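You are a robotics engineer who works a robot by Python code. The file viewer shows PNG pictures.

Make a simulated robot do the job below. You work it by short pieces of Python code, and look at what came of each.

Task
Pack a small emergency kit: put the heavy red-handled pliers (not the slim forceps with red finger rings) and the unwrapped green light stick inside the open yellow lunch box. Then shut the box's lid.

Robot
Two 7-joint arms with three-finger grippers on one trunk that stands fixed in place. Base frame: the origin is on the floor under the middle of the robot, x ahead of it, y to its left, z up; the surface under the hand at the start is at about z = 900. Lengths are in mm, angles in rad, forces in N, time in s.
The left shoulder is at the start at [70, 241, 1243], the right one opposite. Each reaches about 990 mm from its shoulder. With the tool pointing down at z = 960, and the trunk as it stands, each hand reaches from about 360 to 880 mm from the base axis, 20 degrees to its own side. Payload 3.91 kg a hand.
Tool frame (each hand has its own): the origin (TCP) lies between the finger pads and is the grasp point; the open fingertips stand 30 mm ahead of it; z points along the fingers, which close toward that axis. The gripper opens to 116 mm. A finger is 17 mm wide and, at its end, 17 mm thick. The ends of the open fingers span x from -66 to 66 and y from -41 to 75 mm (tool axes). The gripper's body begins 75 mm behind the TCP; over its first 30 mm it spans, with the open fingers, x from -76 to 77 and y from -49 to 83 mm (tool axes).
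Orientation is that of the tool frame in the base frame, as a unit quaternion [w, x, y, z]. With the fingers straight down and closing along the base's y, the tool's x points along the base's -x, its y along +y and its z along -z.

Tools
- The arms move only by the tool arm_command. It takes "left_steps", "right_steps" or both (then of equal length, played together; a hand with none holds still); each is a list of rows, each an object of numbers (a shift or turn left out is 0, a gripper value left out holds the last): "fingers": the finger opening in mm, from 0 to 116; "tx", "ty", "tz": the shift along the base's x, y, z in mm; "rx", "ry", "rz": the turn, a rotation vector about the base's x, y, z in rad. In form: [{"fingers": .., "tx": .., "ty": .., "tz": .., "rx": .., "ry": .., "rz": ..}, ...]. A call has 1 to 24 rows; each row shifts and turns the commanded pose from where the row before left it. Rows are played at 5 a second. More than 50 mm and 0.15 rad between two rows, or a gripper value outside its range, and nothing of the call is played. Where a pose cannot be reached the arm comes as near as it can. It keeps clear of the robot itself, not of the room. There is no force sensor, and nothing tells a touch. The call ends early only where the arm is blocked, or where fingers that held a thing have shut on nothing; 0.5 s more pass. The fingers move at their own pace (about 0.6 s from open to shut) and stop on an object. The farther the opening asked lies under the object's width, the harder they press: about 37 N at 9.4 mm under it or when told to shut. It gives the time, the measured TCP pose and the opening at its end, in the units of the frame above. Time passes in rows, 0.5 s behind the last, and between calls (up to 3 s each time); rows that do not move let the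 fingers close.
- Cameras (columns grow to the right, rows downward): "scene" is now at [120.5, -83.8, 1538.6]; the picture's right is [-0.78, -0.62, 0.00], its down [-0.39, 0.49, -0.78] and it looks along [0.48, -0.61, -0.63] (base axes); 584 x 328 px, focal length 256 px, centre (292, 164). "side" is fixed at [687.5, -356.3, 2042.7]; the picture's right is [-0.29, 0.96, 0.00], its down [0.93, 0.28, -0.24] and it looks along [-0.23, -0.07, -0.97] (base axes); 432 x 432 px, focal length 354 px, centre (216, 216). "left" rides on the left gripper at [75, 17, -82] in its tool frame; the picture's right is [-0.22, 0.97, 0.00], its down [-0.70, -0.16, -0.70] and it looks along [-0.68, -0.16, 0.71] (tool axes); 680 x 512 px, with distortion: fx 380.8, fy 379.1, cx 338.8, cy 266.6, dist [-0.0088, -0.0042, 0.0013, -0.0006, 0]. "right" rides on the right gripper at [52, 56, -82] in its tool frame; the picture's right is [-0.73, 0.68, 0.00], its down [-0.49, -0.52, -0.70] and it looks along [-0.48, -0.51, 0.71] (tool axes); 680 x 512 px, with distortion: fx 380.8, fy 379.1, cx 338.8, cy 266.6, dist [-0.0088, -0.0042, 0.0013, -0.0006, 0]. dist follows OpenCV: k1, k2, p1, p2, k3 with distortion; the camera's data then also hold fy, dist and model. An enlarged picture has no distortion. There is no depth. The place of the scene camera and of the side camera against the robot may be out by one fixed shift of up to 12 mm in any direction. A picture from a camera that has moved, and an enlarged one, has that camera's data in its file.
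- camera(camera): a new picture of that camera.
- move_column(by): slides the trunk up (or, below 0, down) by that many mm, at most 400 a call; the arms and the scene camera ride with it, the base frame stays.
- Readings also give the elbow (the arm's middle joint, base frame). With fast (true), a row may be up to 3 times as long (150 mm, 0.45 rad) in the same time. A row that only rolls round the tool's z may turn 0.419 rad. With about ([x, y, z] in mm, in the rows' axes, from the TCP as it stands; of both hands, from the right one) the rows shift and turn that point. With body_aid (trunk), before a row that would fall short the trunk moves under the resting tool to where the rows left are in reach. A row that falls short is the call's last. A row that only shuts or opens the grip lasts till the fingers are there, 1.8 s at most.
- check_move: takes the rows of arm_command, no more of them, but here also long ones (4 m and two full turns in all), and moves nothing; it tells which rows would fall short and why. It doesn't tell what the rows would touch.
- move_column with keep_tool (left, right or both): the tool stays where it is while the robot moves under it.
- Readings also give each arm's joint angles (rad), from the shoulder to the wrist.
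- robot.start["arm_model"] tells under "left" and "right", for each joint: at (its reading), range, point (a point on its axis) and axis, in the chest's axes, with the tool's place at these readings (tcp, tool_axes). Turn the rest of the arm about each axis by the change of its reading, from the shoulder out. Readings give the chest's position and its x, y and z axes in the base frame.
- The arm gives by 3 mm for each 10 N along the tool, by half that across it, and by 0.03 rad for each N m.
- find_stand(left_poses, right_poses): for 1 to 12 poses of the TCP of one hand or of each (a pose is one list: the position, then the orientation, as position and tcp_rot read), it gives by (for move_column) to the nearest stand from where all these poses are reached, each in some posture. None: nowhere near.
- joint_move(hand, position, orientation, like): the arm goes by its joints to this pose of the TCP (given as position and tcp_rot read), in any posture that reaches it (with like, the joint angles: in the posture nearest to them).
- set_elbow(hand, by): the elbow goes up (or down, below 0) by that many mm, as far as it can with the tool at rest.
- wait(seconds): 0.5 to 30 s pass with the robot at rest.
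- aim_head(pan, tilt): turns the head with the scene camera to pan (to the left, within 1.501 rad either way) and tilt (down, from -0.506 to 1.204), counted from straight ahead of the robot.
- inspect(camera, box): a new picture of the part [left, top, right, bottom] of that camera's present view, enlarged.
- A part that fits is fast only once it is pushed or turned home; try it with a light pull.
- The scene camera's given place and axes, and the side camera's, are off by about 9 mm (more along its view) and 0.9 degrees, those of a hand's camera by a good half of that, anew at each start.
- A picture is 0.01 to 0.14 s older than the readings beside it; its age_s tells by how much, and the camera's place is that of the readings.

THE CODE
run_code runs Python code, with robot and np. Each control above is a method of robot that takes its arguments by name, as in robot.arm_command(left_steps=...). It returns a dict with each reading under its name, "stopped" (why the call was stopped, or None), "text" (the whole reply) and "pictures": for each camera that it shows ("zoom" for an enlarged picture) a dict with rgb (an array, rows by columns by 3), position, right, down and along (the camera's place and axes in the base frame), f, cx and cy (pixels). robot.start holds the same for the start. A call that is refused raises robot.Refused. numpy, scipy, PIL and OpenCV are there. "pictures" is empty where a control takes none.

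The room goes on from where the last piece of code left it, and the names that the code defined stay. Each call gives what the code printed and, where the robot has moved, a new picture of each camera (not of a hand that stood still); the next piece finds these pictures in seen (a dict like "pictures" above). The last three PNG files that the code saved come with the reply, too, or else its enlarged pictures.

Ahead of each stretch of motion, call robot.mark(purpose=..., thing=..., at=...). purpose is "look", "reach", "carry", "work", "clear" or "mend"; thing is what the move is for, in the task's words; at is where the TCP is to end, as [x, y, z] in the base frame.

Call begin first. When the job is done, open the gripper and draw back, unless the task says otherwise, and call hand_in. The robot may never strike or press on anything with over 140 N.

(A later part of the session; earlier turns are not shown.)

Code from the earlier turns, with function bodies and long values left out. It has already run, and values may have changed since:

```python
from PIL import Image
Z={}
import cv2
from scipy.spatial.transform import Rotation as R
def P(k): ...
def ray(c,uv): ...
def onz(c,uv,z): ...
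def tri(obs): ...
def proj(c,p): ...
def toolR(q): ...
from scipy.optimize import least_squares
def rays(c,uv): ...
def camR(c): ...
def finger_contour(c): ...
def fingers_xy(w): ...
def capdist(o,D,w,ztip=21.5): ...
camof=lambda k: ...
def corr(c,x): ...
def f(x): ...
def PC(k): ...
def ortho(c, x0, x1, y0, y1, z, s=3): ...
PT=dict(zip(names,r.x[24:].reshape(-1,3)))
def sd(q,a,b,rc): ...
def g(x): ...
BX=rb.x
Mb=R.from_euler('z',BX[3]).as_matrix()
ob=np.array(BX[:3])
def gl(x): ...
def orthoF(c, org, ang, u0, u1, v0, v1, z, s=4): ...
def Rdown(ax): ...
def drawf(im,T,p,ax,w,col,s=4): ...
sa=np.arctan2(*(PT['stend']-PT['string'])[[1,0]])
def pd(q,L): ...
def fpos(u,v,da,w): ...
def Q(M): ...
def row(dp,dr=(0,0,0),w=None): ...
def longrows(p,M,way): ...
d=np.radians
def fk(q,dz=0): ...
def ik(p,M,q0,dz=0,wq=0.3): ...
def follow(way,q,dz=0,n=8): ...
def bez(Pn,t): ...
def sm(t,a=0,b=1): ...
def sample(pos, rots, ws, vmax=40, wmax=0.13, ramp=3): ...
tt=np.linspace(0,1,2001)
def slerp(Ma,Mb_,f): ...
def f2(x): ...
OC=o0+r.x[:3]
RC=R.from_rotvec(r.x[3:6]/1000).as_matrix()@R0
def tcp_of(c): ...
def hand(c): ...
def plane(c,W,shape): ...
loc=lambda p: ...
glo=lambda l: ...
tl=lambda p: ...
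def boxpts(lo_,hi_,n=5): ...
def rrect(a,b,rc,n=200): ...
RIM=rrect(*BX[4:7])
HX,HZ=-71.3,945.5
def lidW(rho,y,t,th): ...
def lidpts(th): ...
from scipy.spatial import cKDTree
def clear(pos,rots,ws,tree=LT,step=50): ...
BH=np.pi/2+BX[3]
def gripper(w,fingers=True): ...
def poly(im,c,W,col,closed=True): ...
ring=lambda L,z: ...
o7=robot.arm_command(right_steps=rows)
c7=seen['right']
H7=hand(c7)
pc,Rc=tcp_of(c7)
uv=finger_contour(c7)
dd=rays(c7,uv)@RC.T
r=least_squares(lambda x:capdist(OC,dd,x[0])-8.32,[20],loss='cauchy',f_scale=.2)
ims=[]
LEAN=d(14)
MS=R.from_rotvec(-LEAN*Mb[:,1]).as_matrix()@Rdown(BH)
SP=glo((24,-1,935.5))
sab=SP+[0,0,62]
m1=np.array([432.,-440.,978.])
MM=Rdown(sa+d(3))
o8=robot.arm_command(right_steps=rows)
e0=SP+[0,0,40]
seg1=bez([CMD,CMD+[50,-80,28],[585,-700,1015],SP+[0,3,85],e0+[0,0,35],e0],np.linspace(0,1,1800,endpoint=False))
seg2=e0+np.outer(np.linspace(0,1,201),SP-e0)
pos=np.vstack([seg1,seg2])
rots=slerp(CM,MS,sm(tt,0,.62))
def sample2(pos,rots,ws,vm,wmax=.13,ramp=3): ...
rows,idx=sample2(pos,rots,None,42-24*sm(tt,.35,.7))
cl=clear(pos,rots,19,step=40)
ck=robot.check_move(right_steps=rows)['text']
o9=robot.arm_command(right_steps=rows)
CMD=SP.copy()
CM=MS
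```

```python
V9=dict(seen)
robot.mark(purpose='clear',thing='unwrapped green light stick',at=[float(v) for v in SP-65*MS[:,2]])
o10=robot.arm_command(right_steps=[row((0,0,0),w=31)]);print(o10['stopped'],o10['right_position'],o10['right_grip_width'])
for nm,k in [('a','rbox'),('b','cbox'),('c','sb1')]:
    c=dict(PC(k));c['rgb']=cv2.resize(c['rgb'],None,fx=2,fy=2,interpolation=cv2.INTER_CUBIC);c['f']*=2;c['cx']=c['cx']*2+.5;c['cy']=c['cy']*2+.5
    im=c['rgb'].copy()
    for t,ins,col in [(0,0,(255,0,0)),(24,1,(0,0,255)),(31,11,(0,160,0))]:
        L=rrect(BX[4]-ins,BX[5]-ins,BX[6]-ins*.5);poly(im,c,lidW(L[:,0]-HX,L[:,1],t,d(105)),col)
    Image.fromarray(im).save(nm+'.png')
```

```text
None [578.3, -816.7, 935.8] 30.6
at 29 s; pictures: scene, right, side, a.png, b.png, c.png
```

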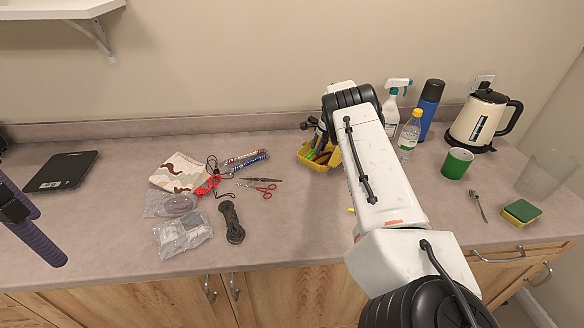

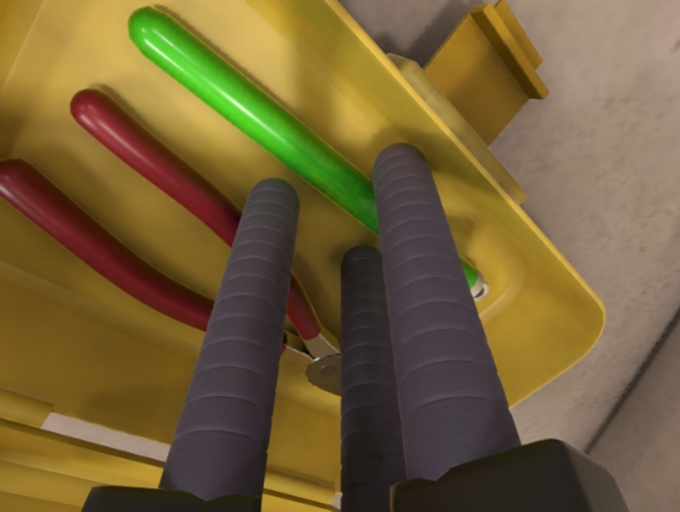

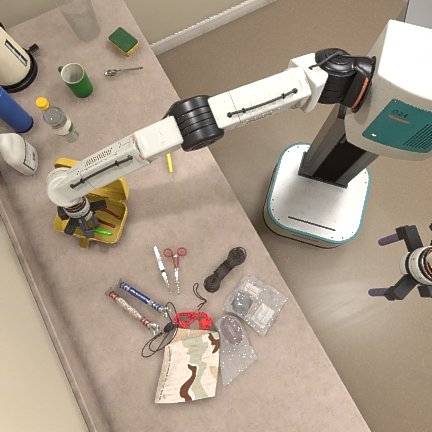

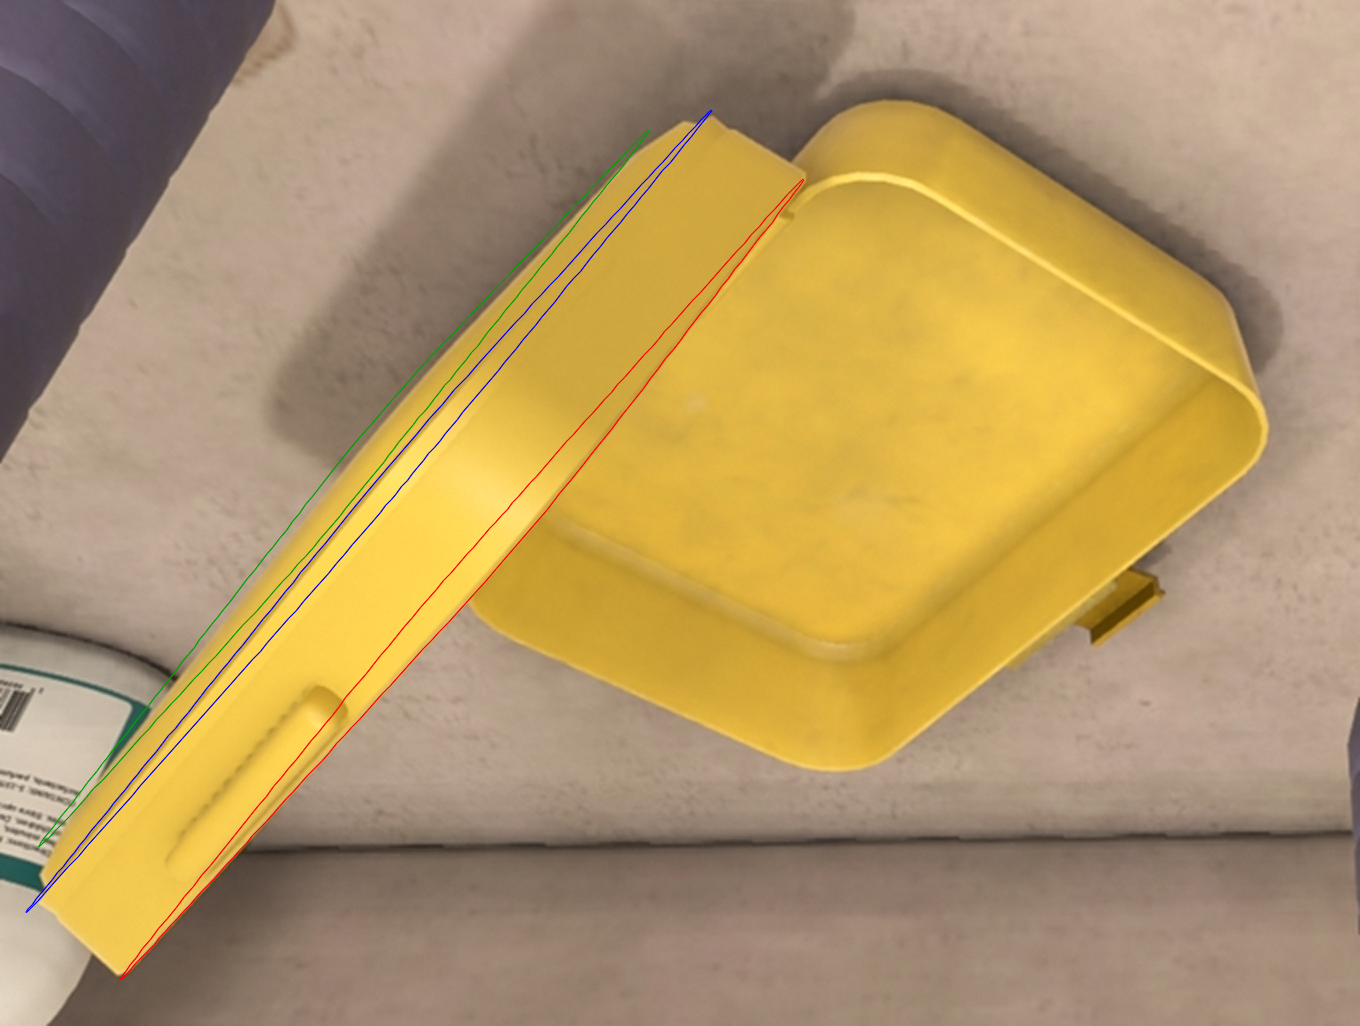

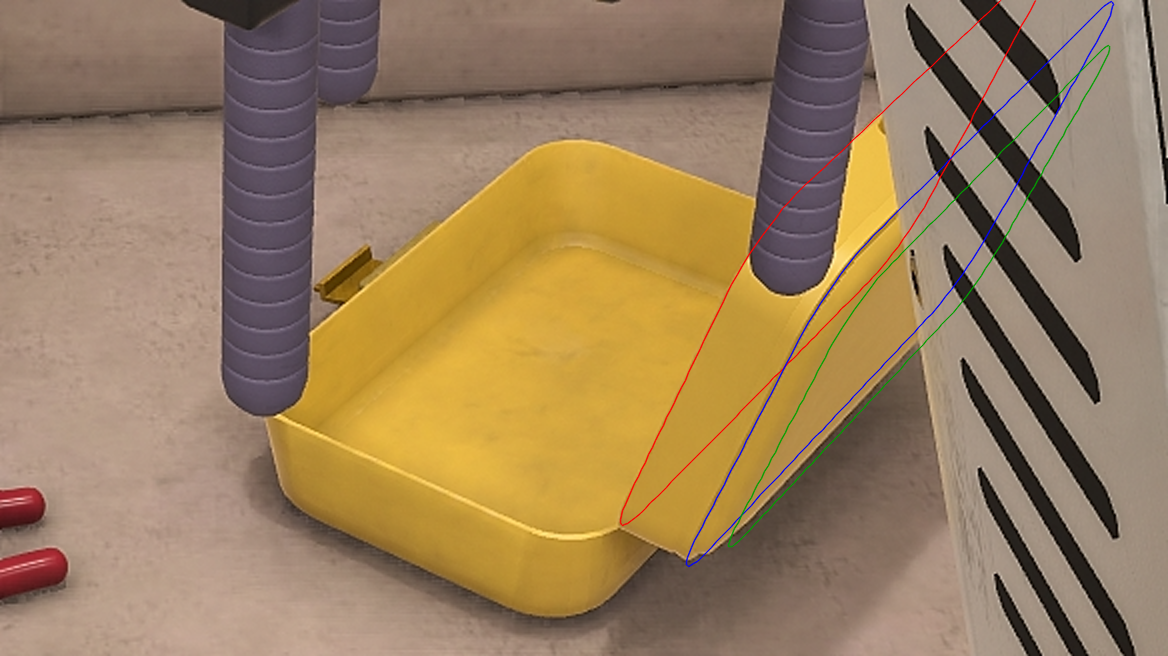

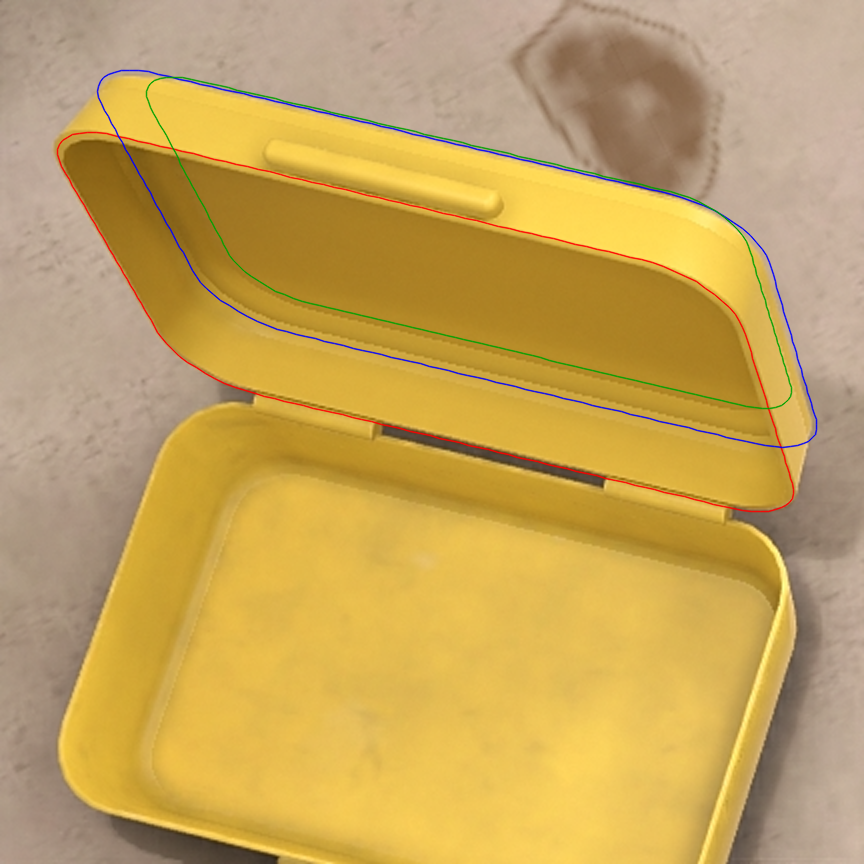

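```python
V10=dict(seen)
prof=np.array([(0,0),(19,1),(23,3),(26,6),(29,14)],float)
sp=np.r_[0,np.cumsum(np.linalg.norm(np.diff(prof,axis=0),axis=1))]
LC=[]
for q in np.linspace(0,sp[-1],22):
    t,ins=np.interp(q,sp,prof[:,0]),np.interp(q,sp,prof[:,1]);L=rrect(BX[4]-ins,BX[5]-ins,BX[6]-ins*.5,400)
    LC.append(np.c_[L[:,0]-HX,L[:,1],np.full(len(L),t)])
gx,gy=np.meshgrid(np.arange(-54,55,2.),np.arange(-88,89,2.));LC.append(np.array([[x-HX,y,29] for x,y in zip(gx.ravel(),gy.ravel()) if sd(np.array([x,y]),55.7,90.4,19)<0]))
LC=np.vstack(LC);LTL=cKDTree(LC)
RB=rrect(*BX[4:7],400);BT=cKDTree(np.vstack([np.c_[RB,np.full(400,z)] for z in np.arange(902,944.6,2.5)]))
Hn=np.array([HX,0,HZ])
def LM(th): return np.array([[np.cos(th),0,-np.sin(th)],[0,1,0],[np.sin(th),0,np.cos(th)]])
def fax(p,M,w): return [np.c_[np.tile(q,(50,1)),np.linspace(-75,21.5,50)]@M.T+p for q in fingers_xy(w)]
def dl(pts_,th): return LTL.query((pts_-Hn)@LM(th))[0].min()
AL=d(55);WL=85
def Mroll(ph,al=AL):
    z=np.array([0,-np.sin(al),-np.cos(al)]);y=np.cos(ph)*np.array([1.,0,0])+np.sin(ph)*np.array([0,np.cos(al),-np.sin(al)])
    return np.stack([np.cross(y,z),y,z],1)
def cage(th):
    k=(d(105)-th)/d(90)
    ph=d(0)+k*d(79);M=Mroll(ph)
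    B=Hn+LM(th)@[122+4*k,42-3*k,37.3]
    return B-M@np.r_[fingers_xy(WL)[2],21.5],M
for th in [108,105,95,85,75,65,55,45,35,25,20,17]:
    p,M=cage(d(th));F=fax(p,M,WL);body=gripper(WL,False)@M.T+p
    tm=th
    while tm>0 and dl(F[0],d(tm))>8.4: tm-=.5
    print(th,p,'lid',[round(dl(x,d(th))-8.4,1) for x in F],'body',round(min(dl(body,d(th)),dl(body,d(tm)))),'rest',tm,'base',round(BT.query(F[0])[0].min()-8.4,1),'tip',(F[0][-1]-Hn)@LM(d(th)),'low',body[:,2].min().round())
```

```text
108 [-116.9   84.3 1027. ] lid [np.float64(26.3), np.float64(18.3), np.float64(-2.1)] body 18 rest 91.5 base 63.8 tip [ 66.   65.4 -27. ] low 1003.0
105 [-113.4   84.9 1029.8] lid [np.float64(25.0), np.float64(18.6), np.float64(-1.6)] body 19 rest 89.5 base 65.0 tip [ 67.3  67.3 -27.2] low 1004.0
95 [-100.7   86.5 1037.6] lid [np.float64(20.8), np.float64(19.6), np.float64(-0.5)] body 23 rest 82.0 base 68.5 tip [ 71.3  73.4 -27.4] low 1002.0
85 [ -86.8   87.5 1042.7] lid [np.float64(16.7), np.float64(20.4), np.float64(-0.1)] body 27 rest 74.5 base 69.3 tip [ 74.9  78.7 -26.7] low 999.0
75 [ -72.1   87.8 1044.9] lid [np.float64(13.0), np.float64(21.0), np.float64(-0.0)] body 29 rest 66.5 base 64.3 tip [ 77.8  83.2 -25.6] low 995.0
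65 [ -57.3   87.4 1044.2] lid [np.float64(9.7), np.float64(20.9), np.float64(-0.1)] body 31 rest 58.5 base 57.4 tip [ 80.   86.6 -24.1] low 990.0
55 [ -42.8   86.3 1040.4] lid [np.float64(6.9), np.float64(20.2), np.float64(-0.0)] body 32 rest 50.0 base 48.4 tip [ 81.3  89.  -22.7] low 984.0
45 [ -29.2   84.6 1033.8] lid [np.float64(4.5), np.float64(18.6), np.float64(-0.1)] body 34 rest 41.5 base 37.6 tip [ 81.9  90.3 -21.4] low 978.0
35 [ -16.8   82.2 1024.5] lid [np.float64(2.5), np.float64(16.1), np.float64(-0.1)] body 35 rest 33.0 base 25.6 tip [ 81.8  90.3 -20.7] low 972.0
25 [  -6.2   79.3 1012.8] lid [np.float64(0.9), np.float64(12.9), np.float64(-0.1)] body 36 rest 24.0 base 14.0 tip [ 81.3  89.2 -20.6] low 965.0
20 [  -1.7   77.6 1006.2] lid [np.float64(0.1), np.float64(11.0), np.float64(-0.0)] body 36 rest 19.5 base 8.3 tip [ 80.9  88.2 -20.9] low 962.0
17 [   0.8   76.5 1002. ] lid [np.float64(-0.2), np.float64(9.8), np.float64(-0.0)] body 36 rest 17 base 4.9 tip [ 80.7  87.5 -21.1] low 960.0
at 29 s; pictures: none, as the robot has not moved
```

```python
WL=86
def cage(th,off=0):
    k=(d(105)-th)/d(88)
    ph=d(4)+d(69)*(.5*k+.5*k*abs(k));be=d(10)*(1-k)**2
    M=R.from_rotvec([0,-be,0]).as_matrix()@Mroll(ph)
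    B=Hn+LM(th)@[121+4*k,41-4*k,37.3+off]
    return B-M@np.r_[fingers_xy(WL)[2],21.5],M
for th in [109,105,95,85,75,65,55,45,35,25,20,17]:
    p,M=cage(d(th));F=fax(p,M,WL);body=gripper(WL,False)@M.T+p
    tm=th
    while tm>0 and dl(F[0],d(tm))>8.4: tm-=.5
    print(th,p,'lid',[round(float(dl(x,d(min(th,105)))-8.4),1) for x in F],'body',round(min(dl(body,d(th)),dl(body,d(tm)))),'rest',tm,'base',round(BT.query(F[0])[0].min()-8.4,1),'tip',(F[0][-1]-Hn)@LM(d(th)),'low',body[:,2].min().round())
# way in
pS=loc(CMD);MSl=Mb.T@CM
pE,ME=cage(d(105),off=9)
up0=pS-22*MSl[:,2]
seg1=pS+np.outer(np.linspace(0,1,150,endpoint=False),up0-pS)
seg2=bez([up0,up0-70*MSl[:,2],[-10,130,1085],pE-150*ME[:,2]+[20,0,0],pE-95*ME[:,2],pE],np.linspace(0,1,1851))
posl=np.vstack([seg1,seg2]);rotl=slerp(MSl,ME,sm(tt,.1,.72));ws=31+(WL-31)*sm(tt,.2,.5)
def toG(posl,rotl): return posl@Mb.T+np.r_[ob[:2],0],R.from_matrix(Mb)*rotl
pos,rots=toG(posl,rotl)
rows,idx=sample2(pos,rots,ws,36-14*sm(tt,.6,.85),wmax=.14)
print(len(rows))
for i in range(0,2001,80):
    M=rotl[i].as_matrix();F=fax(posl[i],M,ws[i]);body=gripper(ws[i],False)@M.T+posl[i]
    print(i,posl[i],[round(float(dl(x,d(105))-8.4),1) for x in F],round(dl(body,d(105))),round(BT.query(np.vstack(F))[0].min()-8.4,1))
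way=[(glo(cage(d(t))[0]),Mb@cage(d(t))[1]) for t in (90,70,50,30,17)]
print(robot.check_move(right_steps=rows+longrows(pos[-1],rots[-1].as_matrix(),way))['text'])
_=follow([(pos[i],rots[i].as_matrix()) for i in idx[3::3]]+way,np.array(o10['right_joint angles']),n=3)
```

```text
109 [-117.7   85.  1027.5] lid [20.1, 17.2, 7.6] body 21 rest 93.5 base 70.8 tip [ 71.5  68.6 -31.8] low 1008.0
105 [-112.    85.2 1031.4] lid [26.5, 12.5, -0.6] body 22 rest 90.0 base 73.2 tip [ 73.9  69.6 -32.8] low 1010.0
95 [ -96.6   85.6 1039.2] lid [25.3, 9.3, -0.1] body 24 rest 81.0 base 79.0 tip [ 79.6  72.3 -34.8] low 1013.0
85 [ -80.5   86.  1043.7] lid [23.1, 7.0, -0.1] body 27 rest 72.5 base 78.8 tip [ 84.7  75.4 -35.7] low 1010.0
75 [ -64.3   86.3 1044.9] lid [20.4, 5.6, -0.0] body 29 rest 64.0 base 73.3 tip [ 88.8  78.7 -35.5] low 1003.0
65 [ -48.8   86.3 1043. ] lid [17.4, 4.9, -0.0] body 30 rest 55.0 base 64.7 tip [ 91.7  82.  -34.5] low 995.0
55 [ -34.4   85.8 1038. ] lid [14.3, 4.6, -0.1] body 31 rest 46.5 base 53.3 tip [ 93.2  85.  -32.8] low 985.0
45 [ -21.8   84.6 1030.5] lid [11.3, 4.5, -0.1] body 32 rest 38.0 base 40.0 tip [ 93.2  87.3 -30.7] low 975.0
35 [ -11.1   82.6 1020.7] lid [8.3, 4.5, -0.1] body 33 rest 29.0 base 25.8 tip [ 91.6  88.6 -28.4] low 965.0
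25 [  -2.8   79.5 1009.2] lid [5.2, 4.5, -0.0] body 34 rest 21.0 base 12.7 tip [ 88.5  88.4 -26.3] low 958.0
20 [   0.5   77.5 1003. ] lid [3.6, 4.5, -0.0] body 34 rest 17.0 base 6.7 tip [ 86.4  87.6 -25.4] low 955.0
17 [  2.2  76.2 999.2] lid [2.6, 4.4, -0.0] body 34 rest 15.0 base 3.3 tip [ 85.   86.9 -24.9] low 953.0
16
0 [ 24.   -1.  935.5] [105.7, 69.7, 69.7] 43 8.8
80 [ 21.2  -1.  946.9] [105.7, 69.7, 69.7] 46 11.6
160 [ 18.2  -1.  958.7] [105.7, 69.7, 69.7] 48 14.6
240 [ 14.6   1.9 973.2] [105.6, 69.6, 69.7] 50 21.5
320 [ 10.7   8.7 987.2] [105.2, 69.2, 69.3] 43 32.8
400 [   6.2   18.6 1000.7] [104.6, 68.6, 69.3] 40 45.6
480 [   0.9   30.8 1013.6] [106.1, 68.5, 70.6] 38 58.4
560 [  -5.2   44.7 1025.7] [107.9, 64.6, 65.1] 41 57.5
640 [ -12.2   59.6 1037. ] [108.8, 56.3, 59.0] 48 56.6
720 [ -20.1   74.8 1047.2] [108.8, 45.5, 51.5] 50 59.1
800 [ -28.9   89.8 1056.4] [106.3, 36.7, 43.0] 49 64.2
880 [ -38.2  104.2 1064.4] [102.0, 33.1, 34.0] 55 71.4
960 [ -48.   117.4 1071.2] [96.3, 33.9, 24.9] 65 79.9
1040 [ -58.1  129.  1076.6] [89.1, 36.9, 16.3] 76 88.7
1120 [ -68.1  138.8 1080.6] [82.0, 40.9, 11.4] 87 96.8
1200 [ -78.   146.5 1083.2] [75.4, 45.1, 15.0] 96 103.9
1280 [ -87.3  151.7 1084.2] [69.0, 48.4, 21.7] 102 109.5
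1360 [ -95.9  154.4 1083.8] [62.6, 50.0, 26.8] 106 113.4
1440 [-103.6  154.5 1081.9] [55.8, 50.4, 28.0] 106 115.4
1520 [-110.2  151.9 1078.4] [48.3, 49.5, 25.8] 103 115.1
1600 [-115.4  146.6 1073.5] [40.0, 46.8, 21.9] 96 112.2
1680 [-119.2  138.7 1067.1] [31.3, 42.2, 17.4] 86 106.9
1760 [-121.6  128.4 1059.4] [23.4, 36.2, 12.7] 74 99.5
1840 [-122.6  115.8 1050.4] [19.3, 29.6, 9.7] 58 90.4
1920 [-122.2  101.3 1040.3] [17.9, 24.5, 8.3] 41 80.4
2000 [-120.7   85.2 1029.1] [17.5, 21.5, 8.3] 21 70.1
every row is in reach
[ 558.3 -801.1  998.3] [2.15, 0.67, -0.69, 0.98, 0.84, -1.09, 0.65] 0.0 elbow [ 316.1 -486.  1373.1] w [ 504.6 -790.9 1216.5]
[ 525.1 -739.5 1050.3] [2.35, 0.28, -0.85, 1.58, 0.78, -0.54, 0.42] 0.0 elbow [ 333.1 -365.5 1472.8] w [ 477.5 -655.5 1253.5]
[ 481.3 -686.4 1079.1] [2.35, -0.05, -0.85, 1.97, 0.75, -0.03, 0.34] 0.0 elbow [ 347.7 -247.2 1488.9] w [ 443.7 -531.4 1237.8]
[ 425.5 -687.  1066. ] [2.34, -0.05, -0.81, 2.15, 0.61, 0.35, 0.3] 0.0 elbow [ 351.5 -246.7 1484.6] w [ 393.9 -504.1 1193.1]
[ 426.3 -733.3 1033.1] [2.28, 0.11, -0.81, 2.03, 0.53, 0.4, 0.3] 0.0 elbow [ 361.6 -304.9 1463.1] w [ 394.6 -550.3 1160.3]
[ 459.2 -736.7 1041.9] [2.15, -0.01, -0.88, 1.93, 0.64, 0.2, 0.27] 0.0 elbow [ 390.5 -263.2 1428.6] w [ 434.6 -553.4 1170. ]
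[ 491.3 -734.6 1044.3] [2.02, -0.1, -0.97, 1.83, 0.64, -0.0, 0.24] 0.0 elbow [ 412.2 -228.7 1386.2] w [ 473.9 -550.9 1173.2]
[ 519.9 -734.2 1034.6] [1.92, -0.13, -1.01, 1.73, 0.55, -0.12, 0.17] 0.0 elbow [ 423.8 -218.5 1353.1] w [ 507.5 -550.3 1163.6]
[ 541.3 -737.3 1015.2] [1.85, -0.12, -1.02, 1.64, 0.42, -0.18, 0.02] 0.0 elbow [ 430.7 -223.8 1329.5] w [ 531.5 -553.2 1144.2]
[ 550.4 -741.8  999.2] [1.82, -0.09, -1.0, 1.59, 0.31, -0.2, -0.1] 0.0 elbow [ 433.7 -232.6 1317.5] w [ 541.1 -557.7 1128.2]
at 29 s; pictures: scene, side
```

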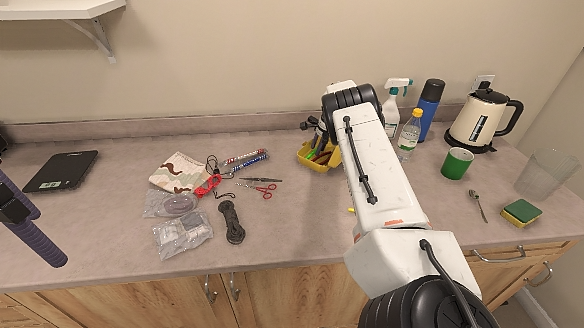

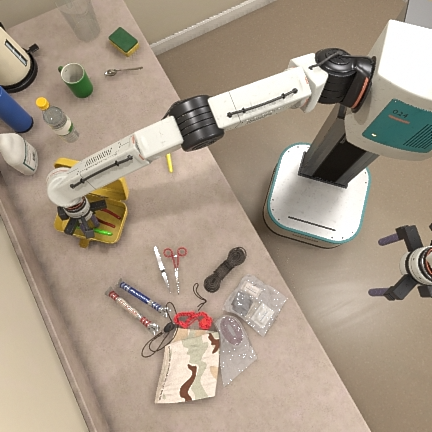

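```python
def smin(q):
    p,M,_=fk(q);J=[]
    for i in range(7):
        e=np.zeros(7);e[i]=1e-4;a,b,_=fk(q+e);J.append(np.r_[(a-p)/300,R.from_matrix(b@M.T).as_rotvec()]/1e-4)
    return np.linalg.svd(np.array(J))[1][-1]
seg2=bez([up0,up0-70*MSl[:,2],[-10,140,1090],pE-175*ME[:,2]+[15,0,0],pE-105*ME[:,2],pE],np.linspace(0,1,1851))
posl=np.vstack([seg1,seg2]);pos,rots=toG(posl,rotl)
rows,idx=sample2(pos,rots,ws,36-14*sm(tt,.6,.85),wmax=.14)
print(len(rows),[round(float(dl(np.vstack(fax(posl[i],rotl[i].as_matrix(),ws[i])),d(105))-8.4)) for i in range(0,2001,50)])
q=np.array(o10['right_joint angles']);print(smin(q),smin(np.array(o7['right_joint angles'])))
for p,M in [(pos[i],rots[i].as_matrix()) for i in idx]+[(glo(cage(d(t))[0]),Mb@cage(d(t))[1]) for t in range(105,15,-8)]:
    q,e=ik(p,M,q);print(np.round(q,2).tolist(),round(smin(q),2))
```

```text
17 [70, 70, 70, 70, 70, 70, 69, 69, 69, 69, 69, 65, 61, 54, 48, 42, 39, 37, 31, 25, 20, 17, 18, 22, 27, 32, 36, 39, 40, 40, 38, 35, 31, 27, 22, 17, 13, 11, 9, 8, 8]
0.17253438228507378 0.2114365624611139
[1.86, 0.79, -0.5, 0.65, 0.9, -1.22, 0.73] 0.16
[1.9, 0.79, -0.53, 0.68, 0.89, -1.22, 0.73] 0.17
[1.99, 0.77, -0.58, 0.75, 0.88, -1.22, 0.72] 0.19
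[2.14, 0.67, -0.69, 0.97, 0.84, -1.1, 0.65] 0.25
[2.25, 0.54, -0.78, 1.2, 0.82, -0.92, 0.56] 0.3
[2.32, 0.41, -0.82, 1.39, 0.8, -0.75, 0.49] 0.33
[2.36, 0.29, -0.85, 1.56, 0.79, -0.57, 0.43] 0.33
[2.38, 0.17, -0.86, 1.71, 0.77, -0.41, 0.39] 0.31
[2.39, 0.06, -0.86, 1.85, 0.76, -0.25, 0.36] 0.28
[2.38, -0.05, -0.85, 1.96, 0.75, -0.1, 0.35] 0.25
[2.36, -0.14, -0.84, 2.07, 0.75, 0.05, 0.35] 0.23
[2.34, -0.2, -0.83, 2.17, 0.72, 0.21, 0.34] 0.23
[2.35, -0.11, -0.81, 2.18, 0.63, 0.3, 0.33] 0.24
[2.34, -0.05, -0.81, 2.15, 0.58, 0.35, 0.33] 0.25
[2.32, 0.02, -0.81, 2.11, 0.55, 0.38, 0.33] 0.26
[2.29, 0.07, -0.81, 2.06, 0.53, 0.39, 0.33] 0.26
[2.27, 0.1, -0.81, 2.03, 0.51, 0.4, 0.33] 0.27
[2.26, 0.12, -0.81, 2.01, 0.51, 0.4, 0.32] 0.27
[2.25, 0.1, -0.82, 2.0, 0.54, 0.37, 0.33] 0.26
[2.2, 0.04, -0.85, 1.96, 0.59, 0.27, 0.31] 0.25
[2.14, -0.02, -0.89, 1.93, 0.62, 0.18, 0.3] 0.25
[2.09, -0.06, -0.92, 1.89, 0.63, 0.09, 0.29] 0.25
[2.04, -0.09, -0.96, 1.85, 0.62, 0.02, 0.28] 0.26
[1.99, -0.12, -0.98, 1.81, 0.59, -0.04, 0.26] 0.27
[1.95, -0.13, -1.0, 1.77, 0.56, -0.09, 0.23] 0.29
[1.92, -0.13, -1.01, 1.73, 0.52, -0.13, 0.19] 0.3
[1.89, -0.13, -1.01, 1.69, 0.47, -0.16, 0.14] 0.31
[1.87, -0.12, -1.01, 1.65, 0.41, -0.18, 0.08] 0.33
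[1.85, -0.11, -1.01, 1.62, 0.35, -0.19, 0.0] 0.34
[1.83, -0.09, -1.0, 1.59, 0.28, -0.2, -0.08] 0.35
at 29 s; pictures: none, as the robot has not moved
```

```python
for r_ in rows:
    if r_['fingers']<34.5:r_['fingers']=31
    if r_['fingers']>WL-3.5:r_['fingers']=WL
ck=robot.check_move(right_steps=rows)['text'];assert 'every row' in ck,ck
robot.mark(purpose='reach',thing="lunch box's lid",at=[float(v) for v in pos[-1]])
o11=robot.arm_command(right_steps=rows);CMD=pos[-1].copy();CM=rots[-1].as_matrix()
print(o11['text'],CMD,Q(CM))
```

```text
t: 32.9
left_position: [514.1, -6.3, 1267.8]
left_tcp_rot: [0.0, 0.0, 1.0, 0.001]
left_grip_width: 116.1
left_joint angles: [2.353, 0.361, 1.26, 1.651, 1.695, 1.864, -2.574]
left_elbow: [329.5, 342.6, 1485.5]
right_position: [427.1, -736.3, 1028.3]
right_tcp_rot: [0.376, 0.617, 0.634, -0.276]
right_grip_width: 85.7
right_joint angles: [2.292, 0.134, -0.798, 2.032, 0.545, 0.429, 0.255]
right_elbow: [358.6, -312.3, 1466.5]
right joints allow a turn about the tool's z of: [4.014, -6.283]
trunk travel left (down, up): [-780.0, 60.0]
chest position: [5.2, -2.1, 1241.6]
chest axes: [[1.0, 0.0, -0.0037], [0.0, 1.0, 0.0013], [0.0037, -0.0013, 1.0]]
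head pan, tilt: [-0.899, 0.677] [ 427.2 -739.  1029.1] [0.3772968235947624, 0.616247465525698, 0.6345630953380172, -0.27425507501866014]
at 33 s; pictures: scene, right, side
```

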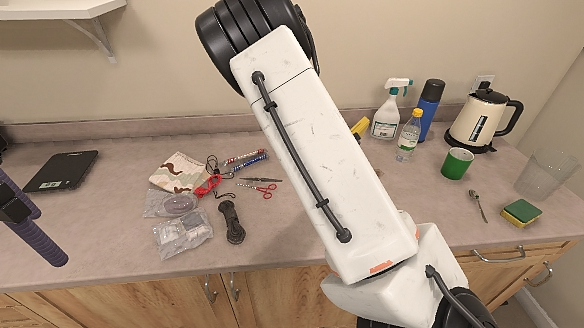

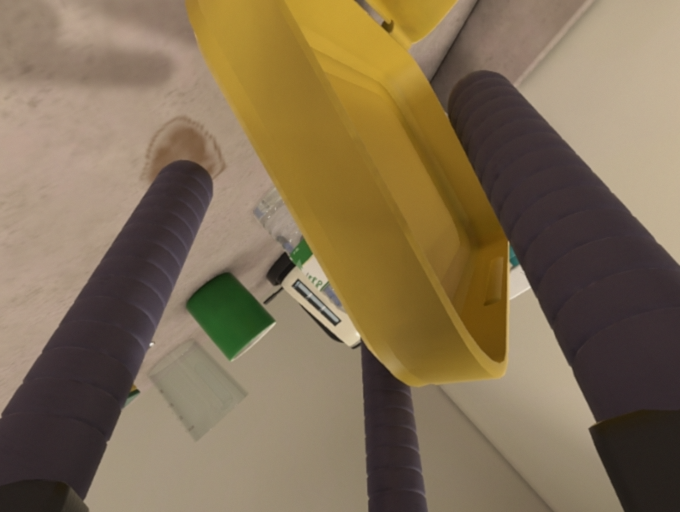

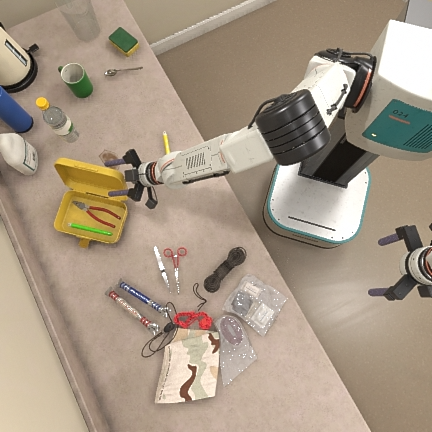

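```python
V11=dict(seen);H=hand(seen['right']);im=H['rgb'].copy()
poly(im,H,lidW(RIM[:,0]-HX,RIM[:,1],0,d(105)),(255,0,255));poly(im,H,ring(RIM,944),(255,0,0));Image.fromarray(im).save('a.png')
Z['sb4']=robot.inspect(camera='side',box=[40,140,160,260]);c=PC('sb4');im=c['rgb'].copy();poly(im,c,ring(RIM,944),(255,0,0))
Image.fromarray(cv2.resize(im,None,fx=2,fy=2,interpolation=cv2.INTER_CUBIC)).save('b.png')
```

```text
at 33 s; pictures: a.png, b.png
```

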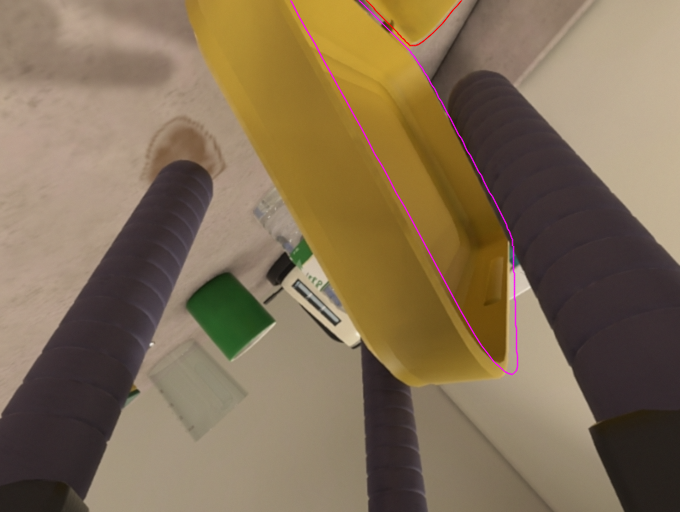

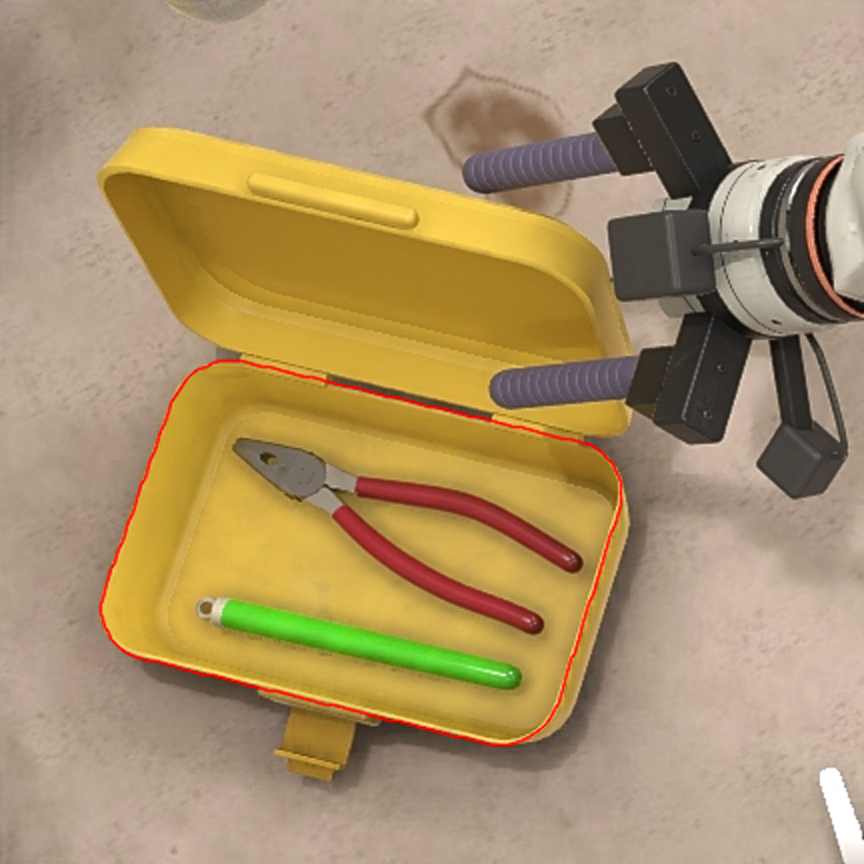

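```python
def cageG(th,off=0):
    p,M=cage(d(th),off);return glo(p+[0,-2.5,0]),Mb@M
robot.mark(purpose='work',thing="lunch box's lid",at=[float(v) for v in cageG(18)[0]])
way=[cageG(105,4)]+[cageG(t) for t in (103,97,90,82,74,66,59,54,52)]
rows=longrows(CMD,CM,way);print([round(float(np.linalg.norm([r_['rx'],r_['ry'],r_['rz']])),3) for r_ in rows])
o12=robot.arm_command(right_steps=rows);CMD,CM=way[-1]
print(o12['stopped'],o12['right_position'],CMD,o12['right_tcp_rot'],np.round(Q(CM),3).tolist(),o12['right_joint angles'])
def lookbox(ths,nm='b'):
    Z['sb4']=robot.inspect(camera='side',box=[40,150,160,270]);c=dict(PC('sb4'))
    im=cv2.resize(c['rgb'],None,fx=2,fy=2,interpolation=cv2.INTER_CUBIC);c['f']*=2;c['cx']=c['cx']*2+.5;c['cy']=c['cy']*2+.5
    poly(im,c,ring(RIM,944),(255,0,0))
    for t,col in zip(ths,[(255,0,255),(0,0,255)]):poly(im,c,lidW(RIM[:,0]-HX,RIM[:,1],0,d(t)),col)
    Image.fromarray(im).save(nm+'.png')
lookbox([52,44])
```

```text
[0.0, 0.021, 0.065, 0.081, 0.1, 0.107, 0.114, 0.106, 0.079, 0.033]
None [516.9, -735.3, 1033.6] [ 517.4 -736.6 1036. ] [0.225, 0.379, 0.802, -0.403] [0.226, 0.379, 0.802, -0.403] [1.936, -0.136, -1.011, 1.761, 0.639, -0.103, 0.096]
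at 36 s; pictures: scene, right, side, b.png
```

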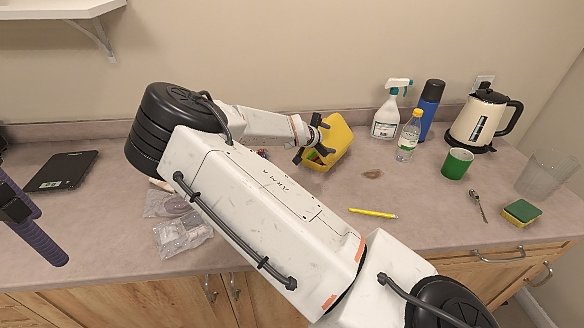

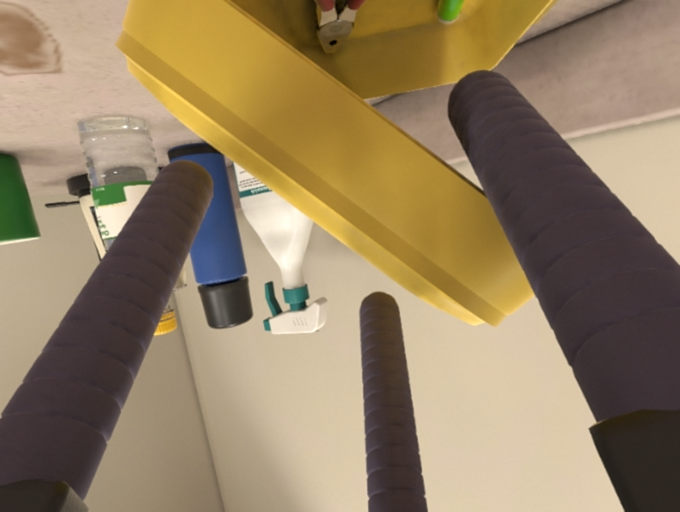

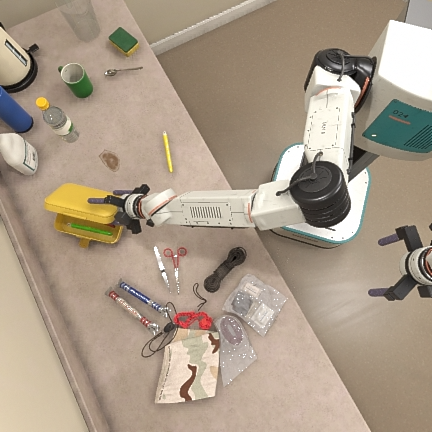

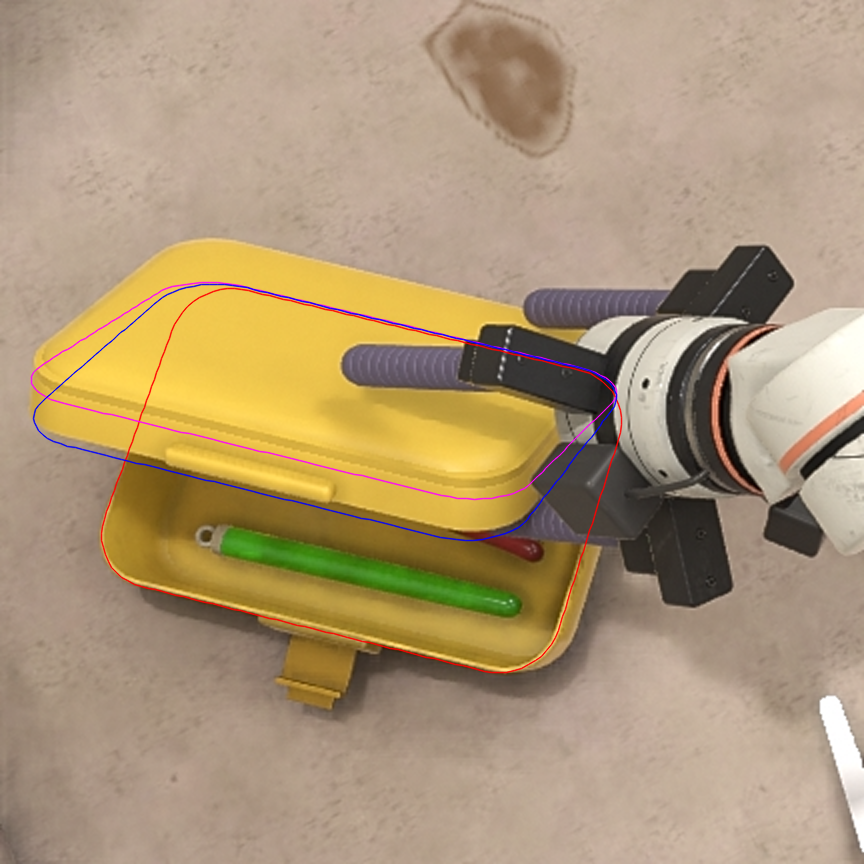

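```python
V12=dict(seen)
wl=[]
for th,dy,dz in [(49,0,0),(43,0,0),(36,0,0),(29,0,0),(23.5,1,0),(20,6,1.5),(18.5,13,5.5),(18,20,8),(18,27,7.5),(18,33,5),(18,36,3)]:
    p,M=cage(d(th));p=p+[0,-2.5+dy,dz];F=fax(p,M,WL);tm=th
    while tm>0 and dl(F[0],d(tm))>8.4: tm-=.5
    print(th,p,'rest',tm,'base',round(BT.query(F[0])[0].min()-8.4,1),[f_[-1] for f_ in F]);wl.append((p,M))
    assert BT.query(F[0])[0].min()-8.4>2.5
way=[(glo(p),Mb@M) for p,M in wl]
rows=longrows(CMD,CM,way);print([round(float(np.linalg.norm([r_['rx'],r_['ry'],r_['rz']])),3) for r_ in rows])
robot.mark(purpose='work',thing="lunch box's lid",at=[float(v) for v in way[-1][0]])
o13=robot.arm_command(right_steps=rows);CMD,CM=way[-1]
print(o13['stopped'],o13['right_position'],CMD,o13['right_tcp_rot'],np.round(Q(CM),3).tolist(),o13['right_joint angles'])
lookbox([0])
```

```text
49 [ -26.6   82.7 1033.8] rest 42.0 base 46.4 [array([ 13.8,  84. , 995.3]), array([ -74.3,   75.2, 1005.9]), array([ -18.4,   36. , 1063.2])]
43 [ -19.5   81.8 1028.7] rest 37.0 base 38.1 [array([ 17.3,  85.2, 986.9]), array([ -68.9,   71.6, 1005. ]), array([  -6.2,   35.7, 1057.2])]
36 [ -12.1   80.3 1021.8] rest 31.0 base 28.4 [array([ 19.8,  86.1, 976.3]), array([ -63. ,   66.7, 1003.3]), array([   7.2,   35.4, 1048.6])]
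29 [  -5.8   78.4 1014. ] rest 25.0 base 19.2 [array([ 20.4,  86.2, 965.4]), array([ -57.3,   61. , 1001.2]), array([  19.5,   35. , 1038.5])]
23.5 [  -1.7   77.4 1007.4] rest 20.5 base 11.8 [array([ 19.6,  86.7, 956.7]), array([-53. ,  57. , 999.1]), array([  28.2,   35.8, 1029.4])]
20 [   0.5   81.  1004.5] rest 16.5 base 6.0 [array([ 18.6,  91.1, 952.7]), array([-50.3,  58.5, 999.2]), array([  33.3,   40.6, 1024.8])]
18.5 [   1.4   87.4 1006.6] rest 15.0 base 3.5 [array([ 17.9,  97.7, 954.3]), array([ -49.1,   64. , 1002.5]), array([  35.3,   47.6, 1026. ])]
18 [   1.7   94.2 1008.5] rest 13.0 base 3.2 [array([ 17.7, 104.6, 956.1]), array([ -48.7,   70.5, 1004.8]), array([  36. ,   54.5, 1027.6])]
18 [   1.7  101.2 1008. ] rest 9.0 base 4.8 [array([ 17.7, 111.6, 955.6]), array([ -48.7,   77.5, 1004.3]), array([  36. ,   61.5, 1027.1])]
18 [   1.7  107.2 1005.5] rest 0.0 base 7.3 [array([ 17.7, 117.6, 953.1]), array([ -48.7,   83.5, 1001.8]), array([  36. ,   67.5, 1024.6])]
18 [   1.7  110.2 1003.5] rest 0.0 base 9.1 [array([ 17.7, 120.6, 951.1]), array([-48.7,  86.5, 999.8]), array([  36. ,   70.5, 1022.6])]
[0.05, 0.103, 0.125, 0.131, 0.107, 0.07, 0.03, 0.01, 0.0, 0.0, 0.0]
None [547.2, -706.0, 1002.4] [ 548.1 -707.9 1003.5] [0.087, 0.119, 0.878, -0.455] [0.084, 0.118, 0.879, -0.454] [1.843, -0.201, -1.002, 1.702, 0.401, -0.176, -0.136]
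at 38 s; pictures: scene, right, side, b.png
```

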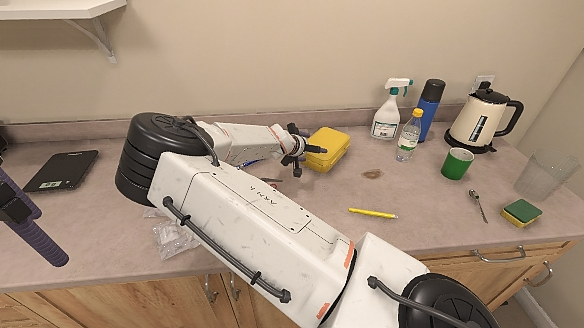

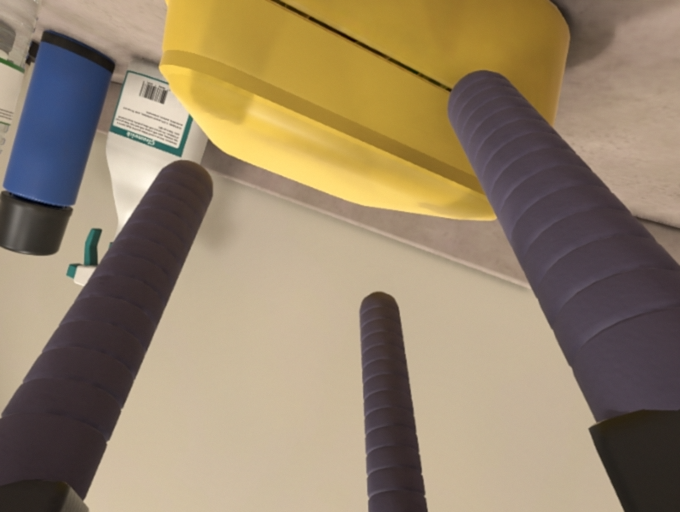

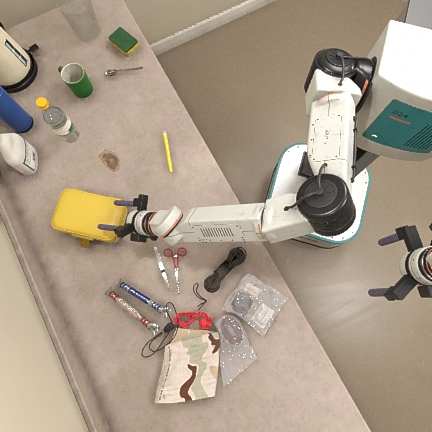

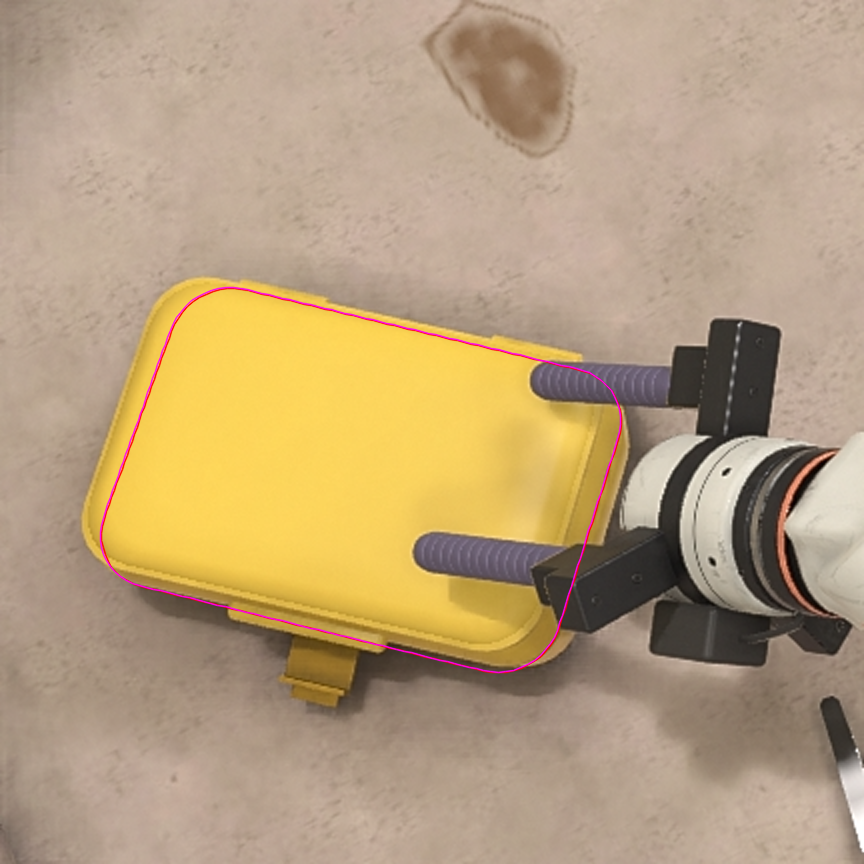

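```python
V13=dict(seen)
Z['rs']=robot.inspect(camera='right',box=[260,0,470,158]);c=hand(P('rs'));g_=c['rgb'].astype(float)[...,0]
def onside(uv):
    o,dv=ray(c,uv);o=loc(o);dv=Mb.T@dv;return o+dv*(105-o[1])/dv[1]
for x in range(80,600,60):
    col=g_[:340,x];i=col.argmin();a=b=i
    while a>0 and col[a]<120:a-=1
    while b<339 and col[b]<120:b+=1
    print(x,onside((x,a+.5)),onside((x,b-.5)))
Z['cs']=robot.inspect(camera='scene',box=[275,120,375,176])
```

```text
80 [-40.5 105.  945.6] [-40.2 105.  946.8]
140 [-35.3 105.  945.7] [-34.9 105.  946.7]
200 [-29.9 105.  945.6] [-29.5 105.  946.7]
260 [-24.3 105.  945.6] [-23.9 105.  946.7]
320 [-18.5 105.  945.5] [-18.1 105.  946.6]
380 [-12.6 105.  945.5] [-12.1 105.  946.6]
440 [ -6.4 105.  945.5] [ -6.  105.  946.5]
500 [ -0.1 105.  945.4] [  0.4 105.  946.5]
560 [  6.5 105.  945.4] [  7.  105.  946.5]
at 38 s; pictures: 079_zoom.png, 080_zoom.png
```

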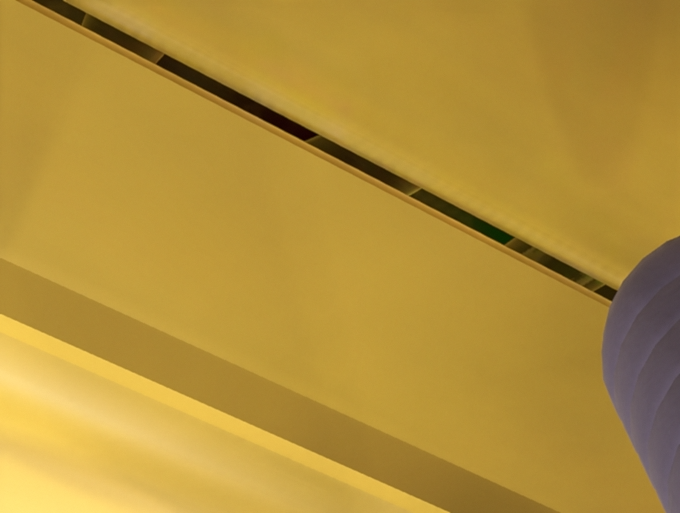

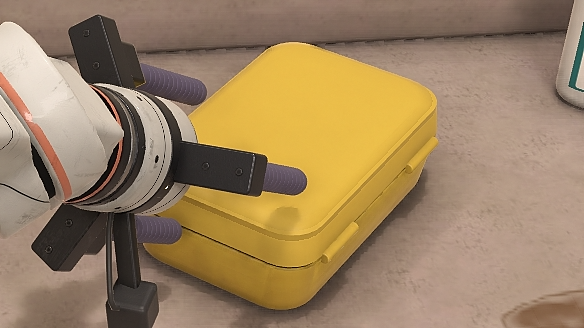

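```python
end=CMD-130*CM[:,2]+[0,0,40]
pos=bez([CMD,CMD-60*CM[:,2],end],tt);rots=slerp(CM,CM,tt);ws=WL+(116-WL)*sm(tt,.2,.9)
rows,idx=sample(pos,rots,ws,vmax=38)
ck=robot.check_move(right_steps=rows)['text'];assert 'every row' in ck,ck
robot.mark(purpose='clear',thing="lunch box's lid",at=[float(v) for v in end])
o14=robot.arm_command(right_steps=rows);CMD=end;print(o14['stopped'],o14['right_position'],o14['right_grip_width'])
a=robot.inspect(camera='side',box=[35,145,145,255])['pictures']['zoom']['rgb'];b=robot.inspect(camera='side',box=[100,230,210,340])['pictures']['zoom']['rgb']
Image.fromarray(np.vstack([np.hstack([P('sbox')['rgb'],a]),np.hstack([P('spl')['rgb'],b])])).save('a.png')
```

```text
None [542.1, -600.8, 1118.4] 114.8
at 43 s; pictures: scene, right, side, a.png
```

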